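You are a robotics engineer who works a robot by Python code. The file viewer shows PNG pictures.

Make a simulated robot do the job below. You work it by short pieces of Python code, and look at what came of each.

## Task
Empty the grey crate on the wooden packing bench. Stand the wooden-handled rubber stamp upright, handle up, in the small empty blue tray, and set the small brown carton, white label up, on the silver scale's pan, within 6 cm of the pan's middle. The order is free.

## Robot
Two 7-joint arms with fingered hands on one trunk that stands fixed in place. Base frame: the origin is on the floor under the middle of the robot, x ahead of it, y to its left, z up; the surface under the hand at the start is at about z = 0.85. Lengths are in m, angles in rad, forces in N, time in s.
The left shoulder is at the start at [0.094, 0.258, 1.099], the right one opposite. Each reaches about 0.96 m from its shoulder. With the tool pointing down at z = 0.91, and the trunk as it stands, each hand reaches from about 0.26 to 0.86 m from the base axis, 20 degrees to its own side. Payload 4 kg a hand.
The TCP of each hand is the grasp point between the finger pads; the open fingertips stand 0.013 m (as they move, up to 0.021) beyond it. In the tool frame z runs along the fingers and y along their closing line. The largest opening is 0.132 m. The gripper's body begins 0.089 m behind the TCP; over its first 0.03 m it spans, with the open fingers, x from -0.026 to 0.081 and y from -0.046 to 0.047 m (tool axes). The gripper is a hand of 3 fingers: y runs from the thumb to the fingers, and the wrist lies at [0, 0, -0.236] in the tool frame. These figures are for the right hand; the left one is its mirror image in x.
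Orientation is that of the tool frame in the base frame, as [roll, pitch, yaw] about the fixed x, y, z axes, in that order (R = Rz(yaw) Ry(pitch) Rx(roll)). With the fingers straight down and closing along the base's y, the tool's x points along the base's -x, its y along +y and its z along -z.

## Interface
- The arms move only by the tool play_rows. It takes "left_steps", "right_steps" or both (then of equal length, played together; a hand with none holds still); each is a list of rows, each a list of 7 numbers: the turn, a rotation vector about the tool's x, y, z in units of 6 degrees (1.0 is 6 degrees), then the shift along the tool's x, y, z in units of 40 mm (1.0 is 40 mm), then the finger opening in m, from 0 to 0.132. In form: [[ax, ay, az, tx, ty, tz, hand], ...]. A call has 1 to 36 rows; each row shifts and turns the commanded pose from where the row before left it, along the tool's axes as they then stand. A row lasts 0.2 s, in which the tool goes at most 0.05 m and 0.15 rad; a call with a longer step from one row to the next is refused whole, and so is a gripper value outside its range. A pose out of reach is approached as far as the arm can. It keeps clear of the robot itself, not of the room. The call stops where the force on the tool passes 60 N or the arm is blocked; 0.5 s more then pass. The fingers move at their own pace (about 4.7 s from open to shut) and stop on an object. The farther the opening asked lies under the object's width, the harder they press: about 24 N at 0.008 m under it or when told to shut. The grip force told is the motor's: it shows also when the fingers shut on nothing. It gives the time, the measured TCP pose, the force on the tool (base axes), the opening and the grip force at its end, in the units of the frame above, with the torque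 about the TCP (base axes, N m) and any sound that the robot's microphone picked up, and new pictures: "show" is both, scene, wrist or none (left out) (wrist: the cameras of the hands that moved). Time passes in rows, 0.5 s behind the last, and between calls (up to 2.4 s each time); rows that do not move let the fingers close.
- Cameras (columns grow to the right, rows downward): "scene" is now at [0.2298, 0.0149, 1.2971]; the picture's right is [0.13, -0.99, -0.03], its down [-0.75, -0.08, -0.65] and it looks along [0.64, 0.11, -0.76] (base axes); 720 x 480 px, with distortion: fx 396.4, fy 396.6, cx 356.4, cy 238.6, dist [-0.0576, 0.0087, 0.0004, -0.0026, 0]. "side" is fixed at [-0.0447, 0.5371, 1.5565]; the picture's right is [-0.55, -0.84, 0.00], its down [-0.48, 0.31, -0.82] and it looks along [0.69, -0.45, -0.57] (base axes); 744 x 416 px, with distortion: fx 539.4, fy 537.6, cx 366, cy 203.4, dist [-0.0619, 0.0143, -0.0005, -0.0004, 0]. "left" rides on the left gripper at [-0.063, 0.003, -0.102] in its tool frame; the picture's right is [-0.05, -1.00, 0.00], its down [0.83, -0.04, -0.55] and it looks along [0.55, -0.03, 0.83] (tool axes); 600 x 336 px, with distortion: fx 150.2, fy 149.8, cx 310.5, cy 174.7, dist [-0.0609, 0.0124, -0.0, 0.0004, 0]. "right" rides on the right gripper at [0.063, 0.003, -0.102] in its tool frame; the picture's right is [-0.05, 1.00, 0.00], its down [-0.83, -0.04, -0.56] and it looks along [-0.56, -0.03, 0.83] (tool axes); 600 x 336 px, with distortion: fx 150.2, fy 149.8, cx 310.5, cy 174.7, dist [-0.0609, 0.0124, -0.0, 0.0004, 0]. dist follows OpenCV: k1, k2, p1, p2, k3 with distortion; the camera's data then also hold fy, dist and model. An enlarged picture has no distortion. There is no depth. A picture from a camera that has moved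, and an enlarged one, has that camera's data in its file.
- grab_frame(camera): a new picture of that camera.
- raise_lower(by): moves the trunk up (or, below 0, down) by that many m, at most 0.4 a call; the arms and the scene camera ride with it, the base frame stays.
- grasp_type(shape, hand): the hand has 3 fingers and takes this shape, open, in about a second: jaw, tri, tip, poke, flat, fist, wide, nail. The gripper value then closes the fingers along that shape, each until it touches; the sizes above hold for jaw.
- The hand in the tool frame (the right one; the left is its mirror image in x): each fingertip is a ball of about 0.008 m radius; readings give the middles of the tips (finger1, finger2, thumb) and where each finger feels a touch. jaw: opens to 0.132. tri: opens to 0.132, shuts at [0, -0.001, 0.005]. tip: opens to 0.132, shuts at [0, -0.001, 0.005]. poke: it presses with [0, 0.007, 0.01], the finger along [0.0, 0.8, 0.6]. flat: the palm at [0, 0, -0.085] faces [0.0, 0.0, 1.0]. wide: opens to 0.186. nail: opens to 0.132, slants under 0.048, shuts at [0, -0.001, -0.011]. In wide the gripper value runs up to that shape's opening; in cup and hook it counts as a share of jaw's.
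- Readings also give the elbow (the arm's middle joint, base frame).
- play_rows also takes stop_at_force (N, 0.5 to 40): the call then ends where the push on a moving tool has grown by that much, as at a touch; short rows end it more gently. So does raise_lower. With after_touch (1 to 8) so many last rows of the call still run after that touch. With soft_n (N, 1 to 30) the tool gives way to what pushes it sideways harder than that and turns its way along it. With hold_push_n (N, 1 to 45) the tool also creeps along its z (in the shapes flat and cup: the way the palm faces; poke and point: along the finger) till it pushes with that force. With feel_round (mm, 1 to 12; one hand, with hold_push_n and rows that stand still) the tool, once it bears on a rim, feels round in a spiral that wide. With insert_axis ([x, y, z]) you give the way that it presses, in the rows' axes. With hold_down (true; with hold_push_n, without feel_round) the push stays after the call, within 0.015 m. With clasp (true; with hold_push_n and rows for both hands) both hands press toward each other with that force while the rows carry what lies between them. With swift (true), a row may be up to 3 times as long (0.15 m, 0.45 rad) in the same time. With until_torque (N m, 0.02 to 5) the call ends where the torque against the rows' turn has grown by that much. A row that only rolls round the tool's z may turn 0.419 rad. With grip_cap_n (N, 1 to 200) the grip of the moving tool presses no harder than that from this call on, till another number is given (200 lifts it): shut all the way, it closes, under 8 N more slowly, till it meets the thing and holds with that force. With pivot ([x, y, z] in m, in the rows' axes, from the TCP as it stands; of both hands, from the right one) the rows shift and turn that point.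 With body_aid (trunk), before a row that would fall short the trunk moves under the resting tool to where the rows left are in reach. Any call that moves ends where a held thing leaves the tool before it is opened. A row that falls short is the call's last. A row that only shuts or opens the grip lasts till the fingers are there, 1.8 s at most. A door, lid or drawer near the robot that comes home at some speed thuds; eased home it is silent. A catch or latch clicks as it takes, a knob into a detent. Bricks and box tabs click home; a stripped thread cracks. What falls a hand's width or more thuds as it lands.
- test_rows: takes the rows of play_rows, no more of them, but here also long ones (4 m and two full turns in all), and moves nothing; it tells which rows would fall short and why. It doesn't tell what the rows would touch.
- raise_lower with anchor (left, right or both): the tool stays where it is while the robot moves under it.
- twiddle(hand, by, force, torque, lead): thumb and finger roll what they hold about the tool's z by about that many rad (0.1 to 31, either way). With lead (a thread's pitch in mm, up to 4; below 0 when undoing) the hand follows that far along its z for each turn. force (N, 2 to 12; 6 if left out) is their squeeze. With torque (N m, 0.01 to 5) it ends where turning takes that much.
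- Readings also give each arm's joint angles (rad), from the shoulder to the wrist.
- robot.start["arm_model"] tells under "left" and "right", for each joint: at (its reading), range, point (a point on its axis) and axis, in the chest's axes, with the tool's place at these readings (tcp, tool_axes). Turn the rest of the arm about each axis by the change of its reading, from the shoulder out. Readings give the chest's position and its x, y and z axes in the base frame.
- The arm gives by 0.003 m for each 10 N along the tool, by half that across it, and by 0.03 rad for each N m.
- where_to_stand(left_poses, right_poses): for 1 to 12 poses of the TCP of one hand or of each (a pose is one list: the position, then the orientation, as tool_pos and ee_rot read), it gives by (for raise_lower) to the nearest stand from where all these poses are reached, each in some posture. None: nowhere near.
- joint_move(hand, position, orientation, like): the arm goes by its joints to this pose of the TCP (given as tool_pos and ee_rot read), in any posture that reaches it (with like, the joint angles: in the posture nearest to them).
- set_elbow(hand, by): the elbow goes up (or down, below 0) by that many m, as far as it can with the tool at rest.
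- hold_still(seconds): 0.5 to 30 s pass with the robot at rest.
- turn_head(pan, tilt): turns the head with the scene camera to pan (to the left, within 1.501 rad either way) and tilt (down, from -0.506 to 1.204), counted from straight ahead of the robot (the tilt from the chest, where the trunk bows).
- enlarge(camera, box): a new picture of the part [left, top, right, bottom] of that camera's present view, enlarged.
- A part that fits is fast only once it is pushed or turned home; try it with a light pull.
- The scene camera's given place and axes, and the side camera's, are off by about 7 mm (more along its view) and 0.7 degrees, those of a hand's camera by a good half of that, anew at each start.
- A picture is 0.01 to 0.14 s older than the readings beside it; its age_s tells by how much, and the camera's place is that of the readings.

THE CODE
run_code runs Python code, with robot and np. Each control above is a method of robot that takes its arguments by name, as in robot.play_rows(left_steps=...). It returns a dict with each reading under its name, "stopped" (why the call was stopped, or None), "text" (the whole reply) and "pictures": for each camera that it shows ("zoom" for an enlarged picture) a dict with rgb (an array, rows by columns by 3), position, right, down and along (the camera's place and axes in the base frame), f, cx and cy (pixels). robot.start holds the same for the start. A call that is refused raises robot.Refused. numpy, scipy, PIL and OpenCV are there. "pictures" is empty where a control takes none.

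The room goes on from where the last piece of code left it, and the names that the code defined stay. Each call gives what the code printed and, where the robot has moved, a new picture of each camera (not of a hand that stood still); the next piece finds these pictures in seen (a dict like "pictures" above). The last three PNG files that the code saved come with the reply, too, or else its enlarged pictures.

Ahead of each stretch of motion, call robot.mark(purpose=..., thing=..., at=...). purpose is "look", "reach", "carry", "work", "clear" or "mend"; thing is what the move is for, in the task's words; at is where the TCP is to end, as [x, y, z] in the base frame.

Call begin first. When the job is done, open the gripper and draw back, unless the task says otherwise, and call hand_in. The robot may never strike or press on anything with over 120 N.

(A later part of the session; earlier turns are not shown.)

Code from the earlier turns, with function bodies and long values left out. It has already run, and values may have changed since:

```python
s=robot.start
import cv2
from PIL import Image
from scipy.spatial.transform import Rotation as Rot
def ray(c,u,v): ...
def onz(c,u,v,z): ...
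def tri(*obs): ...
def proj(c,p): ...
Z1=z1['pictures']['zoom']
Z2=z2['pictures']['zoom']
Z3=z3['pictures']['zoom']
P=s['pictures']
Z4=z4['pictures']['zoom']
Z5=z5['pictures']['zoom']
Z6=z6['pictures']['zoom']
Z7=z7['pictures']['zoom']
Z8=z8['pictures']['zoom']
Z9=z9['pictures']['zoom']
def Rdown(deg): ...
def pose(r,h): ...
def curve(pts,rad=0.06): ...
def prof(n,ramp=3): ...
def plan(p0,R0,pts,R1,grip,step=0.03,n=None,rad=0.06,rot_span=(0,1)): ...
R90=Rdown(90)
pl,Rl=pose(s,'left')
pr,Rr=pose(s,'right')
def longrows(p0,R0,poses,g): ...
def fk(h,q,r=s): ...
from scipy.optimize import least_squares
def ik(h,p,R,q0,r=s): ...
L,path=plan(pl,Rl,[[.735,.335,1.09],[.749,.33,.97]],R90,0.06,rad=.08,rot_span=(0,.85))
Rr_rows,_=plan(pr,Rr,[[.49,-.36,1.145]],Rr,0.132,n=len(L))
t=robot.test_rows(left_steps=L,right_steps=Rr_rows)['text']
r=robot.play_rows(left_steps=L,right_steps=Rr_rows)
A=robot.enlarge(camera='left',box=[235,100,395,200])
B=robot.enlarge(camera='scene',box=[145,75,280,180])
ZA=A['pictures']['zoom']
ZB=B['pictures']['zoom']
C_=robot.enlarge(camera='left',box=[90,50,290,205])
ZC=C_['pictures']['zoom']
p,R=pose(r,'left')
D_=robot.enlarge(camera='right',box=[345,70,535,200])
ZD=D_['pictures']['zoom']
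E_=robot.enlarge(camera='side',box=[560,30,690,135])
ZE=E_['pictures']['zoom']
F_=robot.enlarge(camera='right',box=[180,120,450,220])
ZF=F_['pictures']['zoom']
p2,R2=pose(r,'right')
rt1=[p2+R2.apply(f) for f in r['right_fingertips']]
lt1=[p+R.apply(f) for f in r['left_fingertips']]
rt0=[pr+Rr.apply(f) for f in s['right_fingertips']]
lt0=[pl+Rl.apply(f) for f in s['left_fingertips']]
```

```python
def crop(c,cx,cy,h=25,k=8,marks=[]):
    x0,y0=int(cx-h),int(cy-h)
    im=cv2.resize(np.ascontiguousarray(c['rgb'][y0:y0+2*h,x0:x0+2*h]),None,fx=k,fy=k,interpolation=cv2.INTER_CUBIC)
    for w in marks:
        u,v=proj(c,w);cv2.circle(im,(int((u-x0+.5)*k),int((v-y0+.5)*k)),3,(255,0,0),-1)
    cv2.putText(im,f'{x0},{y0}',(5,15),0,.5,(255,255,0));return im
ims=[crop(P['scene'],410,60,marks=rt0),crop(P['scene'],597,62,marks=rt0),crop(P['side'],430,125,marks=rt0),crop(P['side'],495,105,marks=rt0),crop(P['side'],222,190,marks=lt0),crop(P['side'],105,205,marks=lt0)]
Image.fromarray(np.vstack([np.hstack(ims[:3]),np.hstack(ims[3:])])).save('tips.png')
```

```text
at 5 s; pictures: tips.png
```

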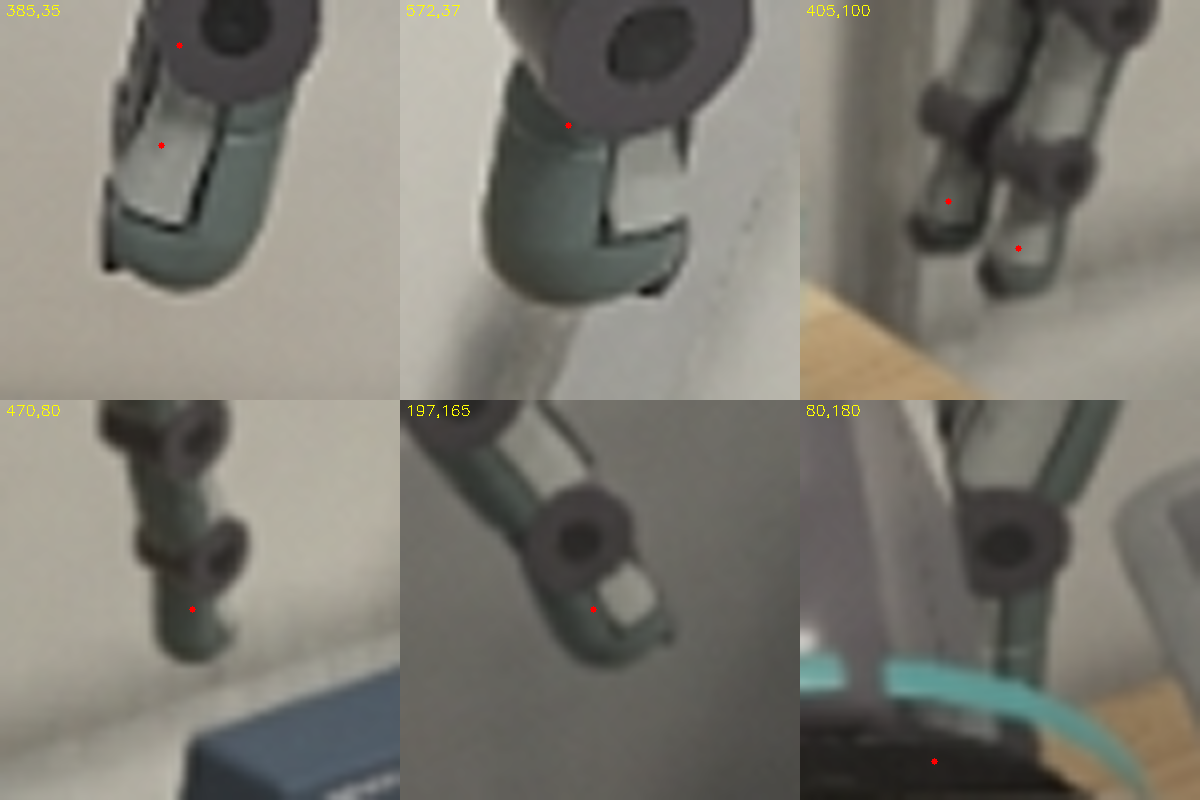

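```python
def cc(x0,y0,a,b): return (x0+a/8-.5,y0+b/8-.5)
known=[ # (point, cam, mount, u, v, sigma m)
(rt0[0],P['scene'],'scene',*cc(385,35,185,212),.002),(rt0[2],P['scene'],'scene',*cc(572,37,183,215),.002),
(rt0[0],P['side'],'side',*cc(405,100,218,260),.002),(rt0[1],P['side'],'side',*cc(405,100,149,214),.002),(rt0[2],P['side'],'side',*cc(470,80,193,225),.002),
(lt0[2],P['side'],'side',*cc(197,165,212,215),.002),
(rt1[0],ZE,'side',229,328,.002),(rt1[1],ZE,'side',190,311,.002),(rt1[2],ZE,'side',401,248,.002),
(lt1[0],ZB,'scene',253,237,.002),(lt1[1],ZB,'scene',318,241,.002),(lt1[2],ZB,'scene',372,118,.002),
(lt1[0],ZA,'left',144,203,.001),(lt1[1],ZA,'left',154,275,.001),(lt1[2],ZA,'left',440,252,.001),
(lt0[2],Z7,'left',310,302,.001),
(rt1[0],ZF,'right',479,125,.001),(rt1[1],ZF,'right',463,177,.001),(rt1[2],ZF,'right',100,168,.001)]
obs={
'stamp':[(Z1,'scene',430,100),(Z2,'side',259,99),(ZA,'left',326,173),(ZB,'scene',377,268)],
'st_tfl':[(Z1,'scene',402,213),(Z2,'side',235,214),(ZA,'left',292,63)],
'st_tbl':[(Z1,'scene',419,181),(Z2,'side',219,188),(ZA,'left',351,65)],
'st_bfl':[(Z1,'scene',414,241),(Z2,'side',240,238)],
'st_tfr':[(Z1,'scene',512,222),(Z2,'side',334,177)],
'c_fl':[(Z1,'scene',168,258),(Z2,'side',184,298),(Z3,'left',213,121),(ZC,'left',373,46),(ZB,'scene',77,449)],
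'c_fr':[(Z2,'side',492,174),(Z3,'left',393,132)],
'c_nl':[(Z3,'left',197,256),(ZC,'left',138,34)],
'c_nr':[(Z3,'left',347,267),(ZC,'left',291,301)],
'c_tfl':[(Z1,'scene',122,322),(Z2,'side',213,349),(Z3,'left',206,179),(ZC,'left',285,41)],
'c_tnl':[(Z1,'scene',88,366),(Z3,'left',202,211),(ZC,'left',226,37)],
'lab1':[(Z3,'left',227,217),(ZC,'left',247,102)],'lab2':[(Z3,'left',222,255),(ZC,'left',182,99)],
'lab3':[(Z3,'left',336,224),(ZC,'left',328,275)],'lab4':[(Z3,'left',326,261),(ZC,'left',280,274)],
'T':[(Z6,'scene',482,371),(Z5,'side',494,146),(Z8,'right',163,164),(ZD,'right',132,173),(ZF,'right',432,93)],
'zero':[(Z6,'scene',315,356),(Z5,'side',436,172),(Z8,'right',218,164),(ZD,'right',190,173)],
'hex':[(Z6,'scene',298,74),(Z5,'side',319,73),(Z8,'right',230,288)],
't_fl':[(Z4,'scene',180,94),(Z5,'side',213,290),(Z8,'right',438,130),(ZD,'right',445,142)],
't_fr':[(Z4,'scene',550,126),(Z5,'side',324,240),(Z8,'right',339,134),(ZD,'right',343,146)],
't_nr':[(Z4,'scene',529,382),(Z5,'side',392,298),(Z8,'right',345,40),(ZD,'right',388,53)],
't_nl':[(Z4,'scene',121,339),(Z5,'side',278,357),(Z8,'right',458,33),(ZD,'right',509,48)],
'rim_nr':[(Z7,'left',417,246),(Z9,'scene',390,306)],'rim_nl':[(Z7,'left',87,233),(Z9,'scene',7,277)],
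}
mounts=['scene','side','left','right']
def corr(c,m):
    M=np.array([c['right'],c['down'],c['along']]).T
    M2=M@Rot.from_rotvec(m[3:]).as_matrix();d=dict(c)
    d['position']=c['position']+M@m[:3];d['right'],d['down'],d['along']=M2.T;return d
def BA():
    names=list(obs)
    x0=np.r_[np.zeros(24),np.concatenate([tri(*[(c,u,v) for c,_,u,v in obs[n]])[0] for n in names])]
    def res(x):
        m={k:x[6*i:6*i+6] for i,k in enumerate(mounts)};o=[]
        for k in mounts:
            f=1 if k in('scene','side') else .6
            o+=list(m[k]/(f*np.array([.005,.005,.008,.009,.009,.009])))
        for w,c,k,u,v,sg in known:
            o+=list((proj(corr(c,m[k]),w)-[u,v])/c['f']*((w-c['position'])@c['along'])/sg)
        for i,n in enumerate(names):
            w=x[24+3*i:27+3*i]
            for c,k,u,v in obs[n]:
                o+=list((proj(corr(c,m[k]),w)-[u,v])/c['f']*((w-c['position'])@c['along'])/.0012)
        return np.array(o)
    o=least_squares(res,x0,loss='soft_l1',x_scale=.01)
    print('rms',np.sqrt(np.mean(o.fun**2)),'max',abs(o.fun).max())
    return {k:o.x[6*i:6*i+6] for i,k in enumerate(mounts)},{n:o.x[24+3*i:27+3*i] for i,n in enumerate(names)}
MO,PT=BA()
for k in MO: print(k,MO[k])
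for k in PT: print(k,PT[k])
```

```text
rms 0.5752633069585518 max 2.1932839043845065
scene [-0.0021 -0.0044  0.0033  0.006   0.0104 -0.0059]
side [ 0.0004  0.0001 -0.0055  0.0029 -0.0024  0.0045]
left [-0.004  -0.0048 -0.0044  0.0091  0.0118  0.0034]
right [ 0.002  -0.0015 -0.0043 -0.0058  0.0086  0.0008]
stamp [0.7627 0.3306 0.924 ]
st_tfl [0.7509 0.3554 0.8713]
st_tbl [0.7745 0.3558 0.8712]
st_bfl [0.7517 0.3553 0.8548]
st_tfr [0.7508 0.3042 0.8705]
c_fl [0.663  0.4048 0.913 ]
c_fr [0.6651 0.2547 0.9113]
c_nl [0.5651 0.4039 0.9149]
c_nr [0.5634 0.2537 0.9122]
c_tfl [0.6252 0.4046 0.9132]
c_tnl [0.6011 0.4047 0.9137]
lab1 [0.5981 0.3804 0.9143]
lab2 [0.5672 0.3796 0.9136]
lab3 [0.5984 0.2784 0.9132]
lab4 [0.5676 0.2777 0.9138]
T [ 0.5641 -0.1853  0.8697]
zero [ 0.5673 -0.1208  0.8674]
hex [ 0.7393 -0.1297  0.8692]
t_fl [0.5434 0.1269 0.8773]
t_fr [0.5419 0.021  0.8789]
t_nr [0.4615 0.0201 0.8783]
t_nl [0.4616 0.1267 0.8777]
rim_nr [0.4886 0.1935 1.0298]
rim_nl [0.4874 0.4646 1.0306]
at 5 s; pictures: none, as the robot has not moved
```

```python
def brief(r,h='left'):
    print('stopped',r['stopped'],'t',r['t'])
    for k in r:
        if k.startswith(h) and 'allow' not in k: print(k,r[k])
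    for k in r:
        if not k.startswith(('left','right','chest','head','trunk')) and k not in('text','pictures','stopped','t'): print(k,r[k])
p,R=pose(r,'left')
goal=[.7633,.330,.915]
L,path=plan(p,R,[[.7633,.330,.95],goal],R90,0.048,n=6,rad=.02)
t=robot.test_rows(left_steps=L)['text'];print(t)
assert t.startswith('every row')
robot.mark(purpose='reach',thing='wooden-handled rubber stamp',at=goal)
r=robot.play_rows(left_steps=L);brief(r)
p,R=pose(r,'left')
if r['stopped'] is None and np.linalg.norm(p-goal)<.003:
    r=robot.play_rows(left_steps=[[0,0,0,0,0,0,0.0]],grip_cap_n=10);brief(r)
A=robot.enlarge(camera='left',box=[235,110,395,210]);B=robot.enlarge(camera='scene',box=[160,90,280,180])
```

```text
every row is in reach
left fingertips at the last pose, as now bent (base frame): [[0.724, 0.343, 0.908], [0.724, 0.319, 0.908], [0.801, 0.331, 0.909]]
stopped None t 6.6
left_tool_pos [0.7622, 0.333, 0.9138]
left_ee_rot [-3.138, 0.003, -1.564]
left_force [-0.4, 0.5, -0.5]
left_ft_torque [-0.03, -0.03, -0.02]
left_opening 0.0477
left_finger_force 0.1
left_shape jaw
left_fingertips [[-0.0121, 0.0314, 0.0044], [0.012, 0.0318, 0.0053], [-0.0004, -0.0326, 0.004]]
left_joint angles [2.149, 0.538, -2.199, 0.763, -1.052, 1.461, 0.115]
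left_elbow [0.3881, 0.4081, 1.1767]
at 7 s; pictures: scene, left, side, 048_zoom.png, 049_zoom.png
```

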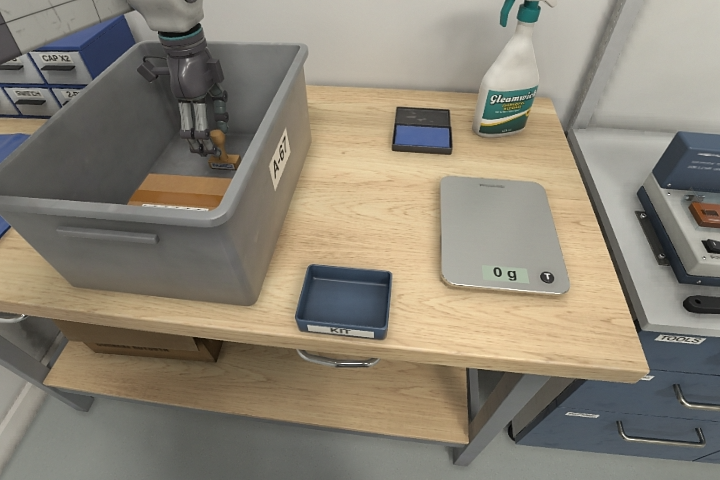

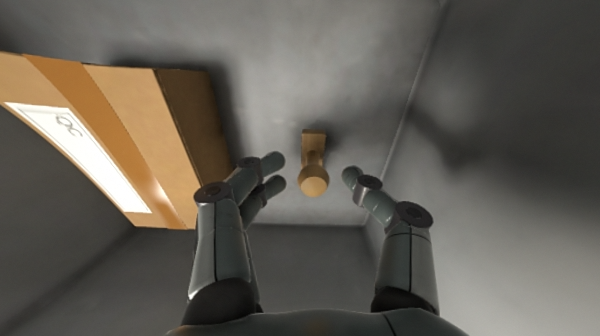

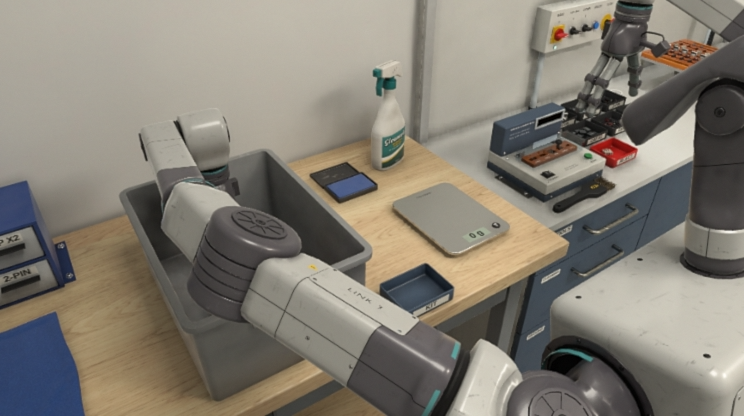

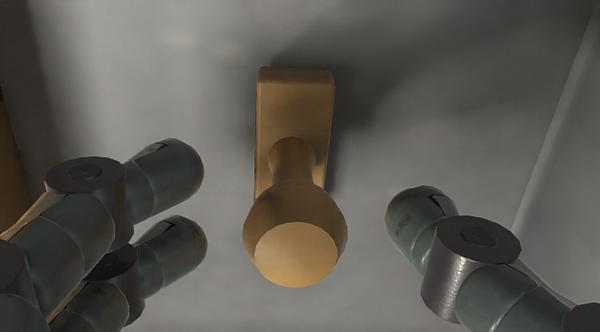

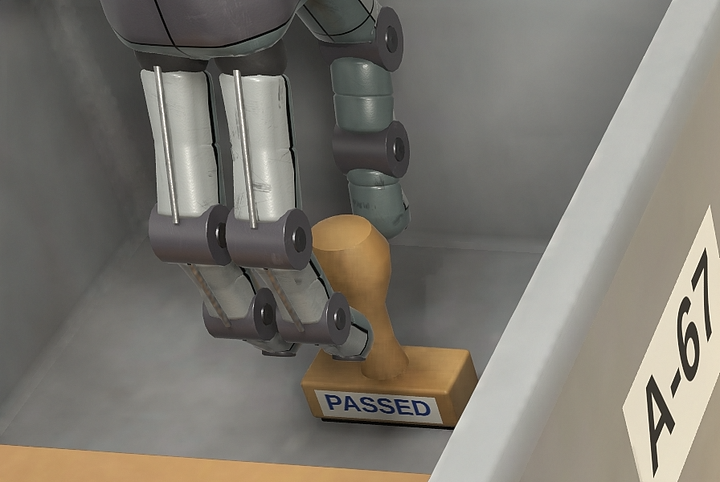

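```python
ZA2=A['pictures']['zoom'];ZB2=B['pictures']['zoom']
lt2=[p+R.apply(f) for f in r['left_fingertips']]
for w in lt2+[PT['stamp']]: print(w,proj(corr(ZA2,MO['left']),w),proj(corr(ZB2,MO['scene']),w))
obs['stamp']+=[(ZA2,'left',296,255),(ZB2,'scene',342,232)]
obs['st_tfl']+=[(ZA2,'left',256,82)];obs['st_tbl']+=[(ZA2,'left',335,84)]
known+=[(lt2[0],ZA2,'left',171,170,.001),(lt2[1],ZA2,'left',178,245,.001),(lt2[2],ZA2,'left',417,217,.001)]
MO,PT=BA()
for k in ['stamp','st_tfl','st_tbl','st_bfl','c_fl','c_fr','c_nl','c_nr']: print(k,PT[k])
```

```text
[0.7307 0.3449 0.9093] [172.4898 167.553 ] [272.5839 327.4929]
[0.7305 0.3208 0.9083] [177.9755 243.4805] [346.3796 335.0505]
[0.7948 0.3336 0.9099] [417.9703 217.551 ] [377.7002 211.7611]
[0.7627 0.3306 0.924 ] [299.0238 254.2547] [339.051  231.3596]
rms 0.5621272490756135 max 2.1098950043325444
stamp [0.7626 0.3305 0.9238]
st_tfl [0.7505 0.3555 0.8713]
st_tbl [0.7743 0.356  0.8711]
st_bfl [0.7515 0.3554 0.8547]
c_fl [0.6629 0.4049 0.9129]
c_fr [0.6649 0.2549 0.9112]
c_nl [0.5651 0.4041 0.9149]
c_nr [0.5633 0.254  0.9122]
at 7 s; pictures: none, as the robot has not moved
```

```python
d=R.inv().apply([.0008,-.0025,.001])/0.04
r=robot.play_rows(left_steps=[[0,0,0,*map(float,d),0.04],[0,0,0,0,0,0,0.0]],grip_cap_n=10);brief(r)
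A=robot.enlarge(camera='left',box=[235,110,395,210]);B=robot.enlarge(camera='scene',box=[160,90,280,180])
```

```text
stopped None t 8.7
left_tool_pos [0.7637, 0.3307, 0.9144]
left_ee_rot [-3.138, 0.003, -1.566]
left_force [-0.3, -0.6, -0.4]
left_ft_torque [0.01, 0.0, -0.01]
left_opening 0.0154
left_finger_force 7.6
left_shape jaw
left_fingertips [[-0.0125, 0.0155, 0.0054], [0.0115, 0.0154, 0.005], [-0.0002, -0.0154, 0.0046]]
left_touch [[-0.0083, 0.0115, 0.0024], [0.0067, 0.011, 0.0036], [-0.0005, -0.0079, 0.0025]]
left_joint angles [2.147, 0.531, -2.197, 0.756, -1.051, 1.463, 0.115]
left_elbow [0.3932, 0.4057, 1.1782]
at 9 s; pictures: scene, left, side, 052_zoom.png, 053_zoom.png
```

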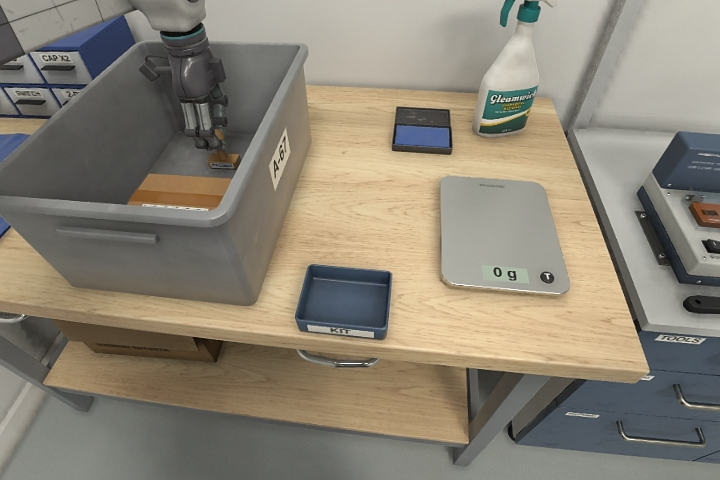

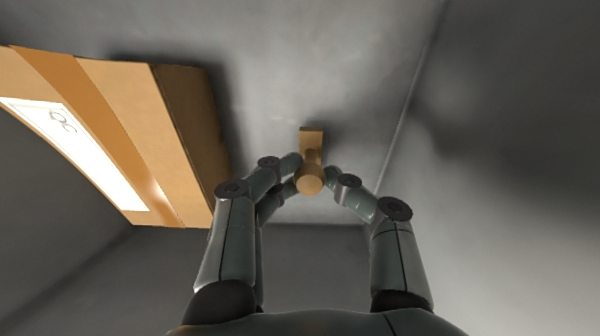

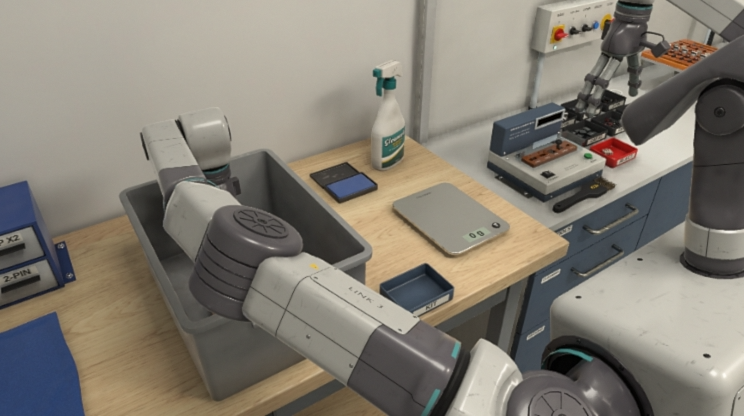

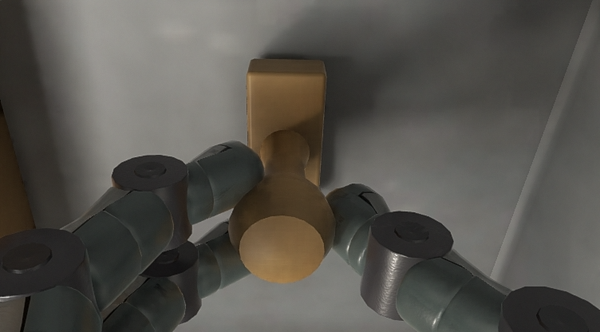

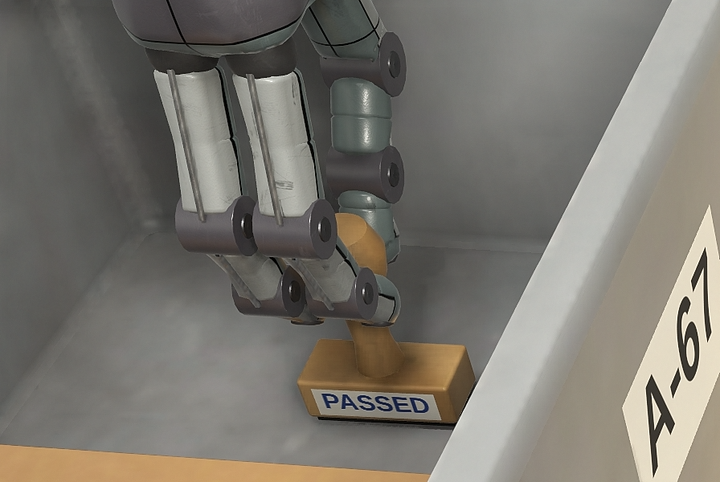

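```python
p,R=pose(r,'left');zgrasp=p[2]
goal=[.503,.0735,.95]
L,path=plan(p,R,[[p[0],p[1],.99],[.695,.295,1.13],[.505,.075,1.13],goal],R90,0.0,rad=[.04,.07,.07],step=.03)
print(len(L));print(path)
t=robot.test_rows(left_steps=L)['text'];print(t)
assert t.startswith('every row')
robot.mark(purpose='carry',thing='wooden-handled rubber stamp',at=[.503,.0735,.914])
r=robot.play_rows(left_steps=L);brief(r)
A=robot.enlarge(camera='left',box=[215,80,415,215]);B=robot.enlarge(camera='scene',box=[250,170,440,350]);C_=robot.enlarge(camera='side',box=[340,200,490,330])
```

```text
25
[[0.7637 0.3307 0.9213]
 [0.7637 0.3307 0.9381]
 [0.7631 0.3304 0.9648]
 [0.7581 0.3278 0.9939]
 [0.7482 0.3227 1.0214]
 [0.7355 0.3161 1.0474]
 [0.7227 0.3093 1.0733]
 [0.7079 0.2996 1.0971]
 [0.6901 0.2848 1.1154]
 [0.6705 0.2655 1.1264]
 [0.6507 0.2437 1.1299]
 [0.6313 0.2213 1.13  ]
 [0.6119 0.1988 1.13  ]
 [0.5925 0.1764 1.13  ]
 [0.5731 0.1539 1.13  ]
 [0.5537 0.1314 1.13  ]
 [0.5345 0.1091 1.1272]
 [0.5173 0.0893 1.114 ]
 [0.5071 0.0776 1.0891]
 [0.5042 0.0744 1.0598]
 [0.5039 0.0742 1.0301]
 [0.5036 0.0739 1.0005]
 [0.5033 0.0737 0.9737]
 [0.5031 0.0736 0.9569]
 [0.503  0.0735 0.95  ]]
every row is in reach
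left fingertips at the last pose, as now bent (base frame): [[0.486, 0.083, 0.946], [0.487, 0.059, 0.946], [0.517, 0.071, 0.947]]
stopped None t 14.3
left_tool_pos [0.5008, 0.0701, 0.9505]
left_ee_rot [3.141, -0.002, -1.566]
left_force [-0.2, -0.6, -0.2]
left_ft_torque [0.02, -0.02, 0.01]
left_opening 0.0139
left_finger_force 10.2
left_shape jaw
left_fingertips [[-0.0125, 0.0152, 0.005], [0.0117, 0.0136, 0.005], [-0.0002, -0.0154, 0.0046]]
left_touch [[-0.0076, 0.0111, 0.0031], [0.0068, 0.0106, 0.0031], [-0.0004, -0.0075, 0.002]]
left_joint angles [2.468, 0.532, -2.1, 1.803, -1.066, 1.307, 1.059]
left_elbow [0.3479, 0.41, 1.2689]
at 14 s; pictures: scene, left, side, 057_zoom.png, 058_zoom.png, 059_zoom.png
```

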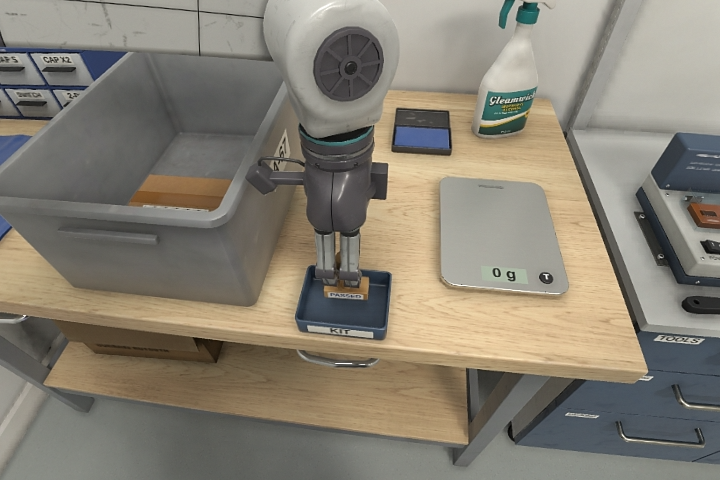

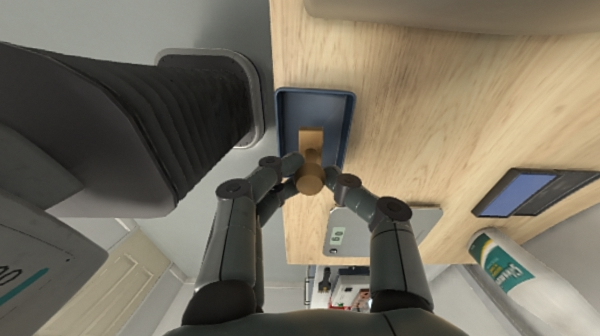

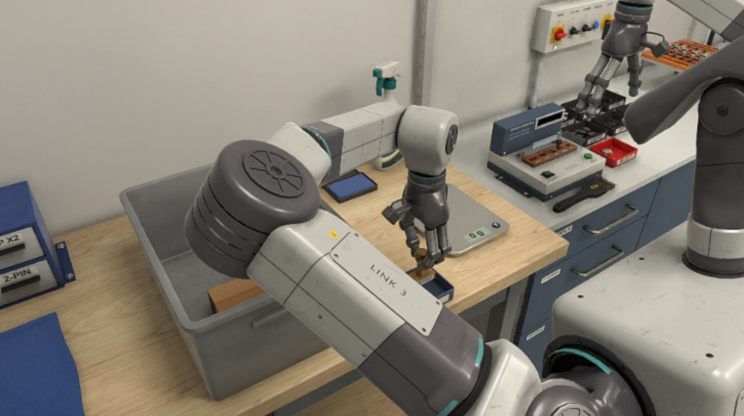

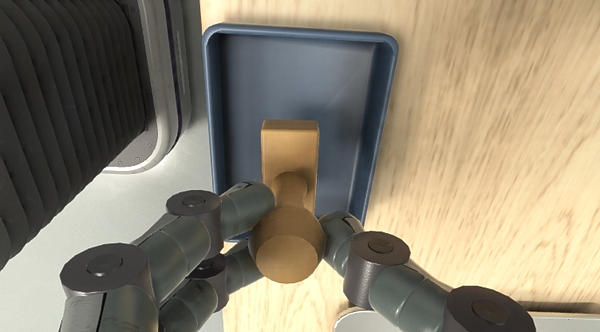

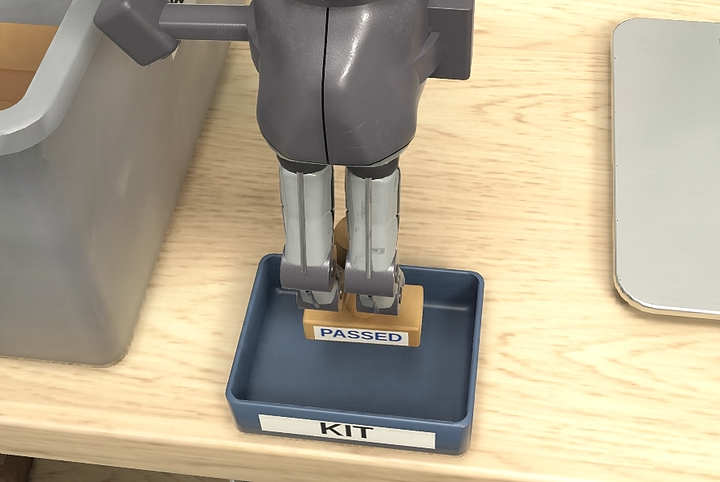

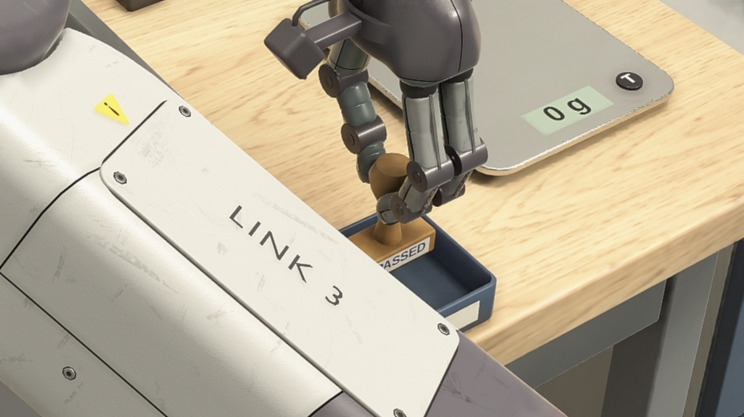

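```python
p,R=pose(r,'left')
c=corr(A['pictures']['zoom'],MO['left']);print(onz(c,207,29,.878),onz(c,393,38,.878))
def vrows(R,ds,g): return [[0,0,0,*map(float,R.inv().apply(d)/0.04),g] for d in ds]
ds=[[.0003,.0004,-.005]]*6+[[0,0,-.002]]*2+[[0,0,-.0012]]*8
robot.mark(purpose='carry',thing='wooden-handled rubber stamp',at=[.5026,.0725,.913])
r=robot.play_rows(left_steps=vrows(R,ds,0.0),stop_at_force=2.5);brief(r)
A=robot.enlarge(camera='left',box=[215,80,415,215]);B=robot.enlarge(camera='scene',box=[280,245,420,350])
```

```text
[0.4605 0.1303 0.878 ] [0.5418 0.1316 0.878 ]
stopped None t 18.0
left_tool_pos [0.5032, 0.0733, 0.9075]
left_ee_rot [3.141, -0.002, -1.566]
left_force [-0.4, -0.7, 0.4]
left_ft_torque [-0.03, 0.0, -0.05]
left_opening 0.0106
left_finger_force 10.4
left_shape jaw
left_fingertips [[-0.0123, 0.0116, 0.0043], [0.0119, 0.0098, 0.0043], [0.0, -0.0111, 0.0032]]
left_touch [[-0.0064, 0.009, 0.0026], [0.0057, 0.0086, 0.0017], [-0.0014, -0.0037, 0.0006]]
left_joint angles [2.407, 0.527, -2.133, 1.82, -1.131, 1.239, 1.08]
left_elbow [0.3603, 0.4064, 1.2562]
at 18 s; pictures: scene, left, side, 062_zoom.png, 063_zoom.png
```

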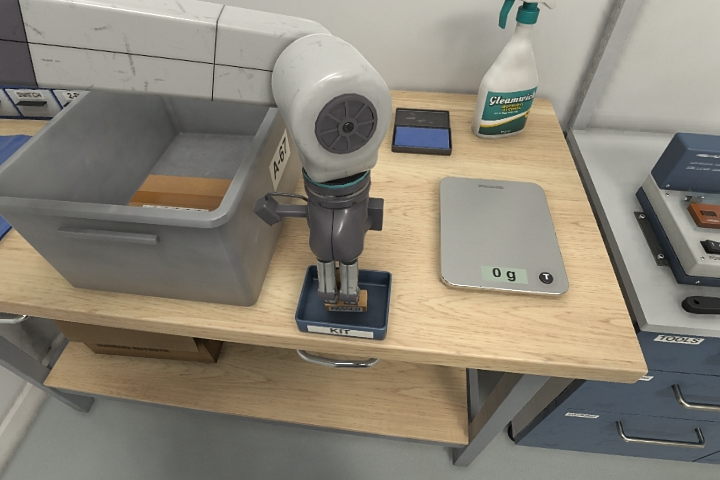

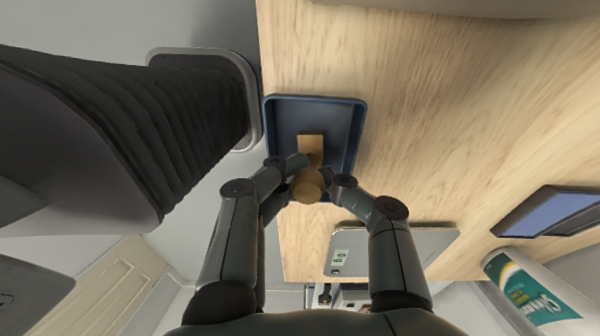

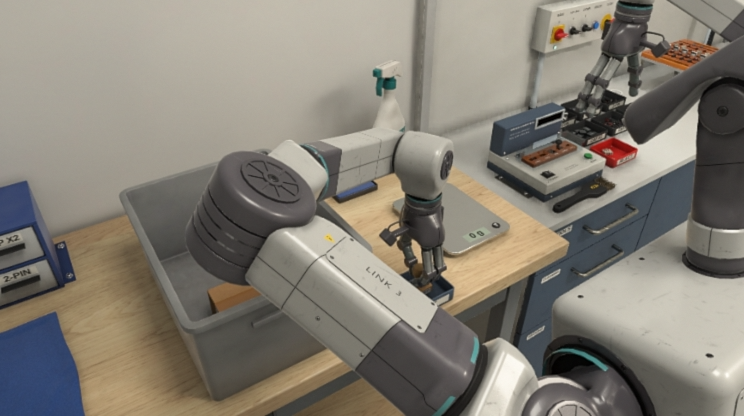

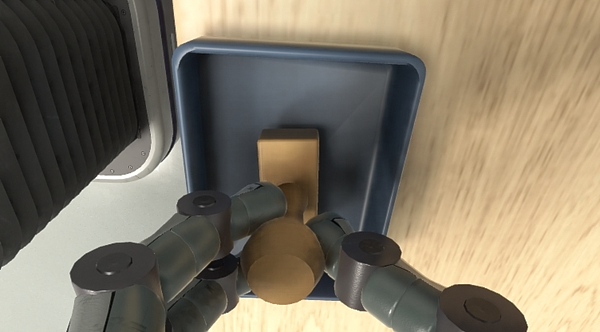

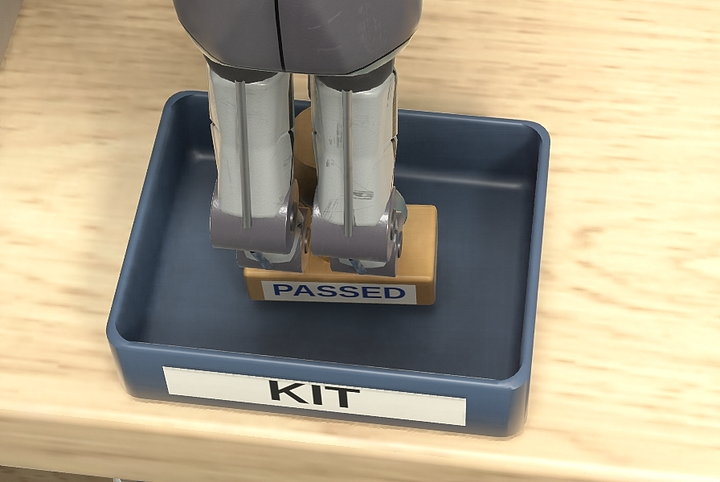

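```python
ca=corr(A['pictures']['zoom'],MO['left']);cb=corr(B['pictures']['zoom'],MO['scene'])
print('base top front-left',tri((ca,258,139),(cb,244,276)),'was',PT['st_tfl'])
print('base top front-right',onz(cb,435,282,.87),'back-left',onz(ca,318,141,.871))
print('knob top',onz(ca,280,278,.923))
print(proj(cb,[.49,.075,.853]))
```

```text
base top front-left (array([0.4868, 0.098 , 0.8734]), [0.0002, 0.0002]) was [0.7505 0.3555 0.8713]
base top front-right [0.4931 0.0462 0.87  ] back-left [0.5107 0.0978 0.871 ]
knob top [0.4971 0.0693 0.923 ]
[331.9959 313.1827]
at 18 s; pictures: none, as the robot has not moved
```

```python
p,R=pose(r,'left')
robot.mark(purpose='clear',thing='wooden-handled rubber stamp',at=[float(x) for x in p])
r=robot.play_rows(left_steps=[[0,0,0,0,0,0,0.052]]);brief(r)
A=robot.enlarge(camera='left',box=[215,80,415,215]);B=robot.enlarge(camera='scene',box=[280,245,420,350])
```

```text
stopped None t 19.0
left_tool_pos [0.5031, 0.0731, 0.907]
left_ee_rot [3.141, -0.002, -1.566]
left_force [-0.1, 0.2, 0.5]
left_mean force [0.15, 0.2, -0.01]
left_ft_torque [0.0, -0.01, 0.02]
left_opening 0.0514
left_finger_force 0.1
left_shape jaw
left_fingertips [[-0.0122, 0.0345, 0.0048], [0.0117, 0.0336, 0.0044], [0.0001, -0.0352, 0.004]]
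left_joint angles [2.407, 0.529, -2.131, 1.82, -1.129, 1.239, 1.08]
left_elbow [0.3603, 0.4064, 1.2562]
at 19 s; pictures: scene, left, side, 066_zoom.png, 067_zoom.png
```

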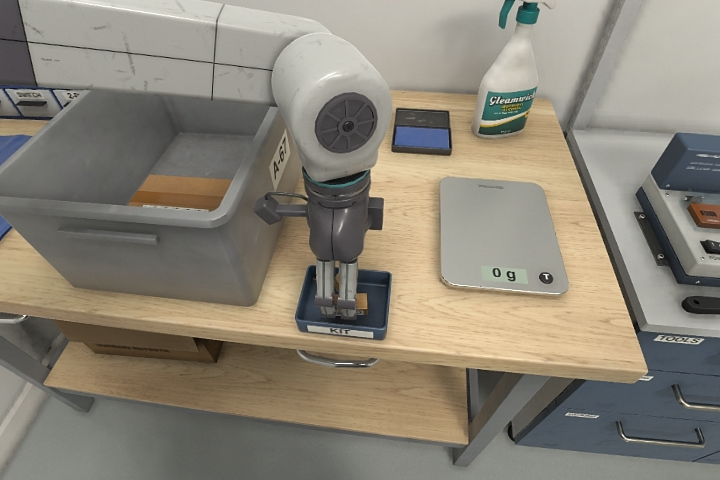

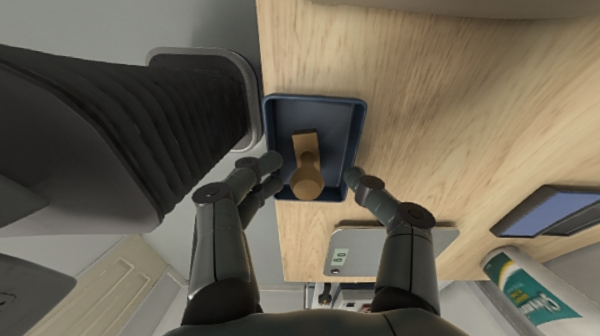

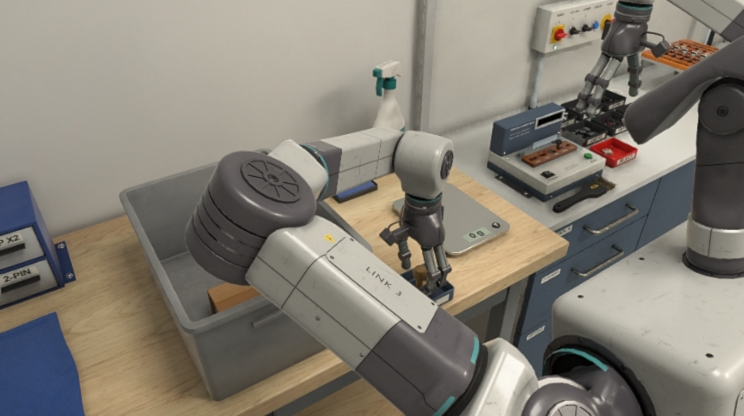

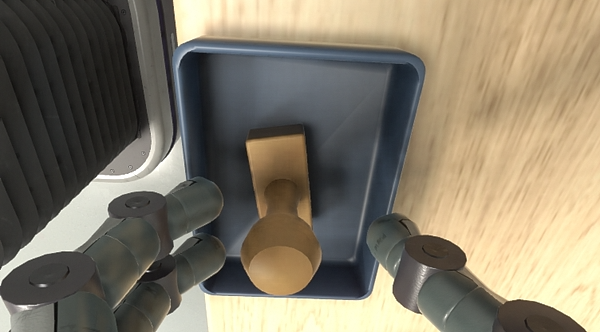

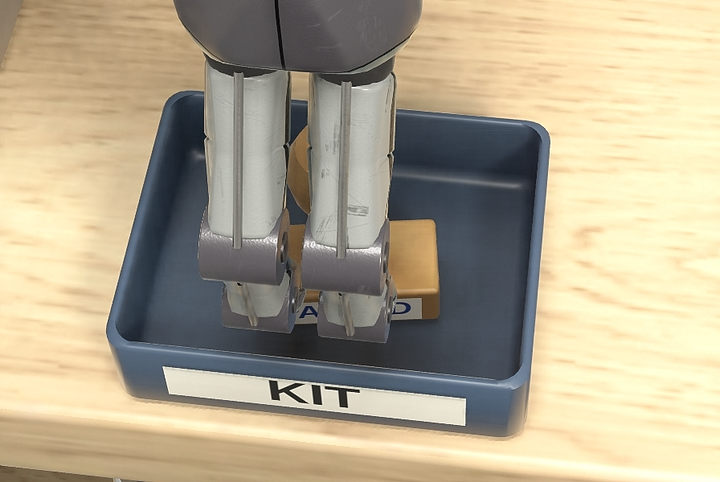

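```python
p,R=pose(r,'left')
goal=[.614,.3295,.95]
L,path=plan(p,R,[[p[0],p[1],.96],[.52,.09,1.095],[.61,.32,1.095],goal],R90,lambda u:0.052 if u<.03 else 0.132,rad=[.02,.06,.08],step=.032)
print(len(L));print(path)
t=robot.test_rows(left_steps=L)['text'];print(t)
assert t.startswith('every row')
robot.mark(purpose='reach',thing='small brown carton',at=[.614,.3295,.891])
r=robot.play_rows(left_steps=L,grip_cap_n=22);brief(r)
A=robot.enlarge(camera='left',box=[190,50,440,215]);B=robot.enlarge(camera='scene',box=[280,245,420,350]);C_=robot.enlarge(camera='scene',box=[80,100,280,235])
```

```text
19
[[0.5031 0.0731 0.9146]
 [0.5031 0.0731 0.9331]
 [0.5039 0.0739 0.9625]
 [0.5075 0.0775 0.9948]
 [0.5115 0.0815 1.027 ]
 [0.5164 0.088  1.0585]
 [0.5255 0.1062 1.0836]
 [0.5373 0.1343 1.0943]
 [0.5492 0.1647 1.095 ]
 [0.5612 0.1952 1.095 ]
 [0.5731 0.2256 1.095 ]
 [0.585  0.256  1.0945]
 [0.5965 0.2855 1.0871]
 [0.6058 0.3092 1.0672]
 [0.6109 0.322  1.0378]
 [0.6125 0.3259 1.0054]
 [0.6133 0.3278 0.9761]
 [0.6138 0.329  0.9576]
 [0.614  0.3295 0.95  ]]
every row is in reach
left fingertips at the last pose, as now bent (base frame): [[0.582, 0.342, 0.944], [0.582, 0.318, 0.944], [0.651, 0.329, 0.945]]
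stopped None t 23.1
left_tool_pos [0.6142, 0.3282, 0.9504]
left_ee_rot [-3.14, -0.004, -1.576]
left_force [0.0, -0.7, 0.4]
left_ft_torque [0.0, -0.03, -0.02]
left_opening 0.131
left_finger_force 0.1
left_shape jaw
left_fingertips [[-0.0123, 0.0747, 0.005], [0.0114, 0.0741, 0.0053], [-0.0004, -0.0746, 0.0043]]
left_joint angles [2.395, 0.953, -2.136, 1.492, -1.248, 1.508, 0.433]
left_elbow [0.2854, 0.5216, 1.1995]
at 23 s; pictures: scene, left, side, 071_zoom.png, 072_zoom.png, 073_zoom.png
```

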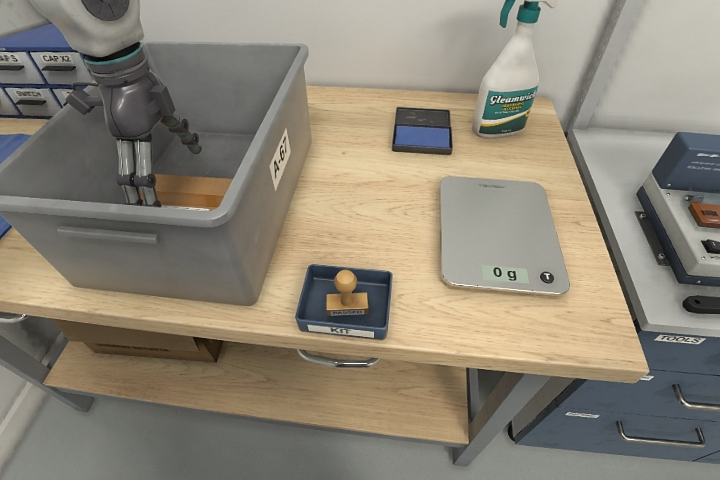

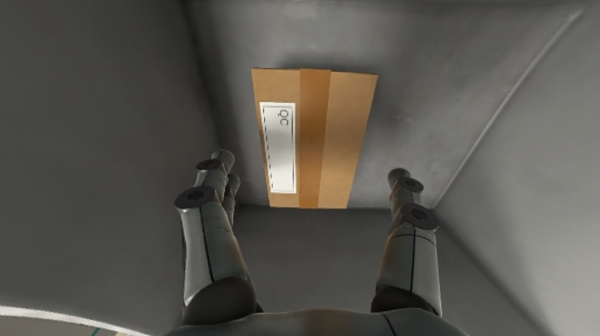

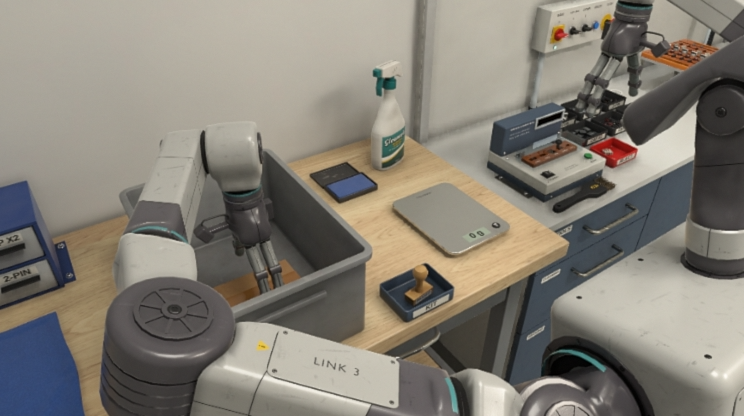

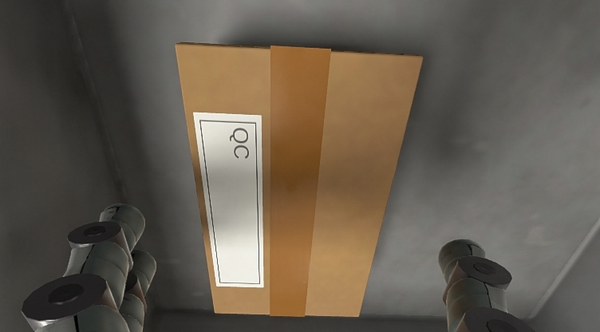

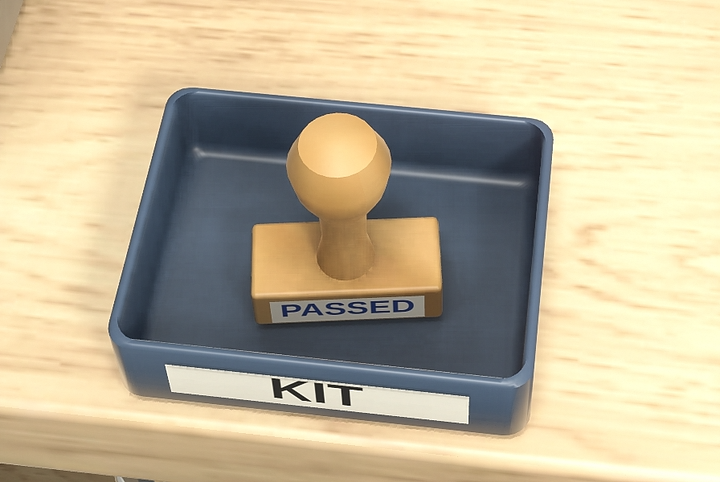

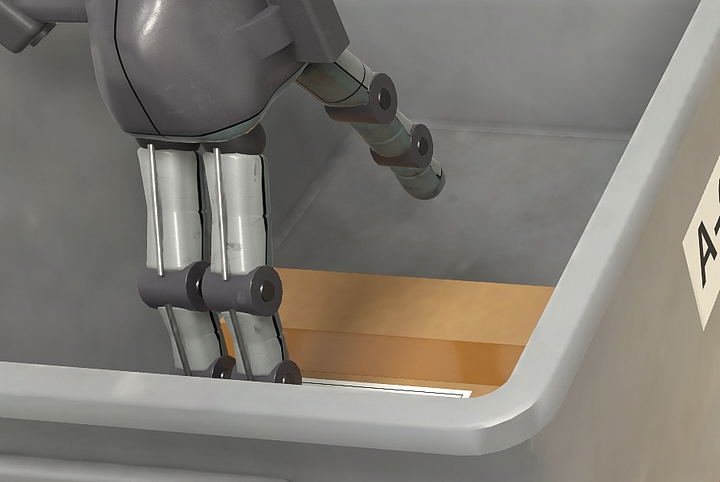

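```python
p,R=pose(r,'left')
ca=corr(A['pictures']['zoom'],MO['left'])
cs=np.array([onz(ca,*uv,.913) for uv in [(175,43),(423,56),(360,317),(214,313)]]);print(cs,cs.mean(0))
def joint(c,pp,RR,u,v,x=-.011):
    o,d=ray(corr(c,MO['left']),u,v);o=RR.inv().apply(o-pp);d=RR.inv().apply(d);return o+d*(x-o[0])/d[0]
for uv in [(413,184),(421,217),(376,183),(418,214),(369,182),(413,213),(349,180),(395,208)]: print(uv,joint(seen['left'],p,R,*uv))
```

```text
[[0.5637 0.4042 0.913 ]
 [0.6637 0.4049 0.913 ]
 [0.6655 0.2546 0.913 ]
 [0.5642 0.2546 0.913 ]] [0.6143 0.3295 0.913 ]
(413, 184) [-0.011  -0.0723 -0.0187]
(421, 217) [-0.011  -0.0583 -0.0497]
(376, 183) [-0.011  -0.0442 -0.0191]
(418, 214) [-0.011  -0.0578 -0.0475]
(369, 182) [-0.011  -0.0394 -0.0182]
(413, 213) [-0.011  -0.0553 -0.0468]
(349, 180) [-0.011  -0.0254 -0.0167]
(395, 208) [-0.011  -0.0464 -0.0432]
at 23 s; pictures: none, as the robot has not moved
```

```python
goal=[.6142,.3295,.889]
L,path=plan(p,R,[goal],R90,0.122,n=6)
t=robot.test_rows(left_steps=L)['text'];print(t)
assert t.startswith('every row')
robot.mark(purpose='reach',thing='small brown carton',at=goal)
r=robot.play_rows(left_steps=L+[[0,0,0,0,0,0,0.085]],grip_cap_n=22);brief(r)
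A=robot.enlarge(camera='left',box=[170,60,460,260]);C_=robot.enlarge(camera='side',box=[180,215,330,320])
```

```text
every row is in reach
left fingertips at the last pose, as now bent (base frame): [[0.542, 0.343, 0.883], [0.542, 0.319, 0.883], [0.691, 0.331, 0.884]]
stopped None t 26.5
left_tool_pos [0.6141, 0.3309, 0.8888]
left_ee_rot [3.133, 0.006, -1.577]
left_force [-0.9, 0.3, 0.1]
left_ft_torque [-0.01, 0.08, -0.03]
left_opening 0.093
left_finger_force 22.3
left_shape jaw
left_fingertips [[-0.0119, 0.053, 0.0061], [0.0127, 0.0542, 0.006], [0.0002, -0.0551, 0.005]]
left_touch [[-0.0122, 0.0481, 0.0042], [0.0113, 0.048, 0.0056], [0.0006, -0.0499, 0.0038]]
left_joint angles [2.297, 0.963, -2.152, 1.513, -1.3, 1.41, 0.447]
left_elbow [0.2963, 0.5223, 1.1825]
at 27 s; pictures: scene, left, side, 077_zoom.png, 078_zoom.png
```

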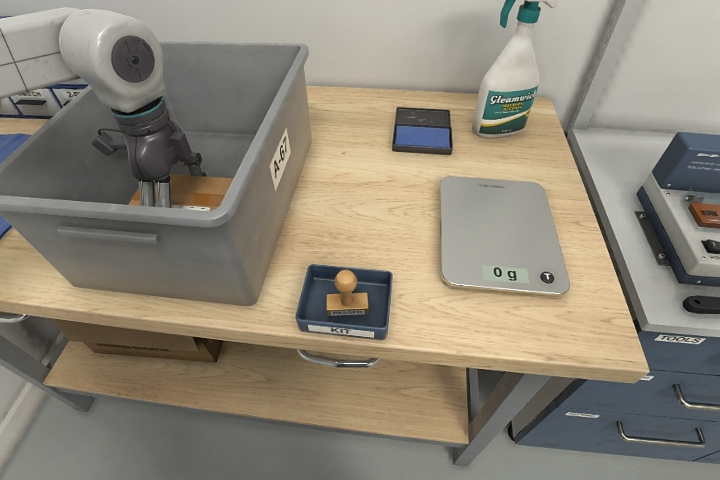

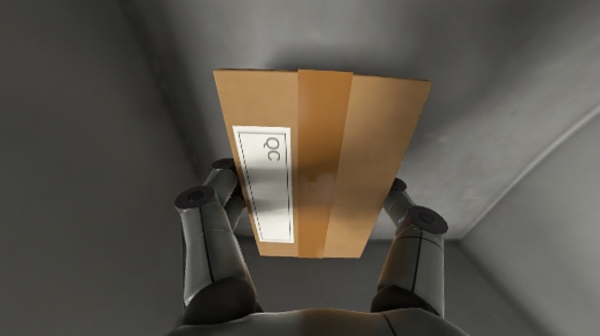

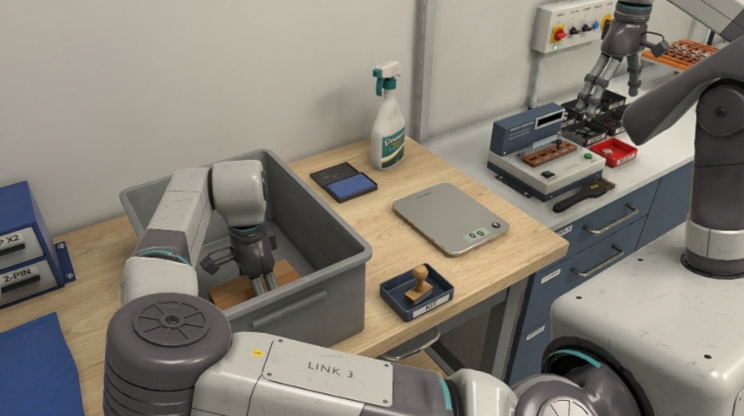

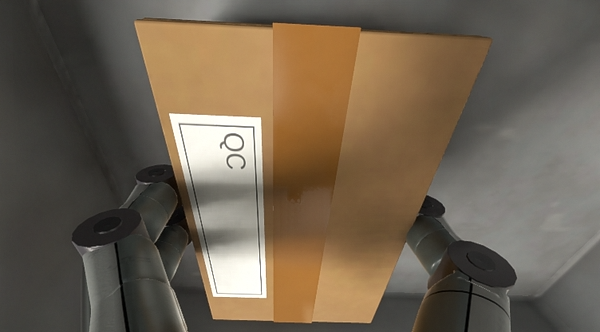

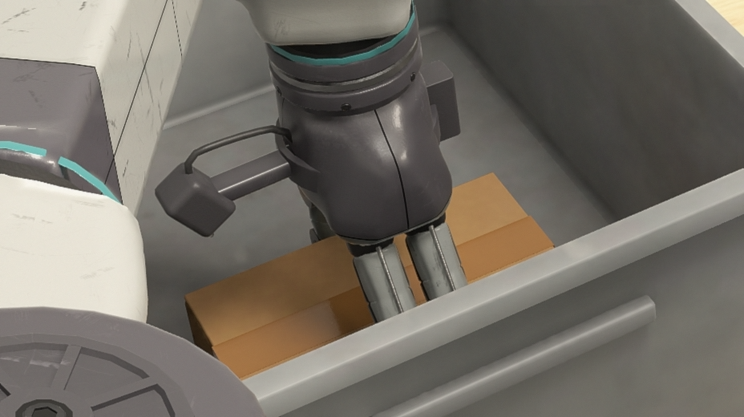

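```python
p,R=pose(r,'left');pg=p.copy();Rg=R
robot.mark(purpose='carry',thing='small brown carton',at=[.648,-.127,.904])
r=robot.play_rows(left_steps=vrows(R,[[0,0,.005],[0,0,.011],[0,0,.016],[0,0,.012]],0.085));brief(r)
A=robot.enlarge(camera='left',box=[170,60,460,260]);C_=robot.enlarge(camera='side',box=[180,215,330,320])
```

```text
stopped None t 27.7
left_tool_pos [0.6159, 0.3303, 0.9334]
left_ee_rot [3.137, 0.006, -1.577]
left_force [0.0, -0.3, -3.5]
left_ft_torque [-0.01, -0.01, 0.02]
left_opening 0.0923
left_finger_force 21.8
left_shape jaw
left_fingertips [[-0.012, 0.0528, 0.0046], [0.0125, 0.0537, 0.0055], [-0.0005, -0.0567, 0.0049]]
left_touch [[-0.0119, 0.0488, 0.005], [0.0117, 0.048, 0.005], [-0.0002, -0.051, 0.0052]]
left_joint angles [2.368, 0.955, -2.142, 1.496, -1.265, 1.484, 0.435]
left_elbow [0.2893, 0.5182, 1.1966]
at 28 s; pictures: scene, left, side, 081_zoom.png, 082_zoom.png
```

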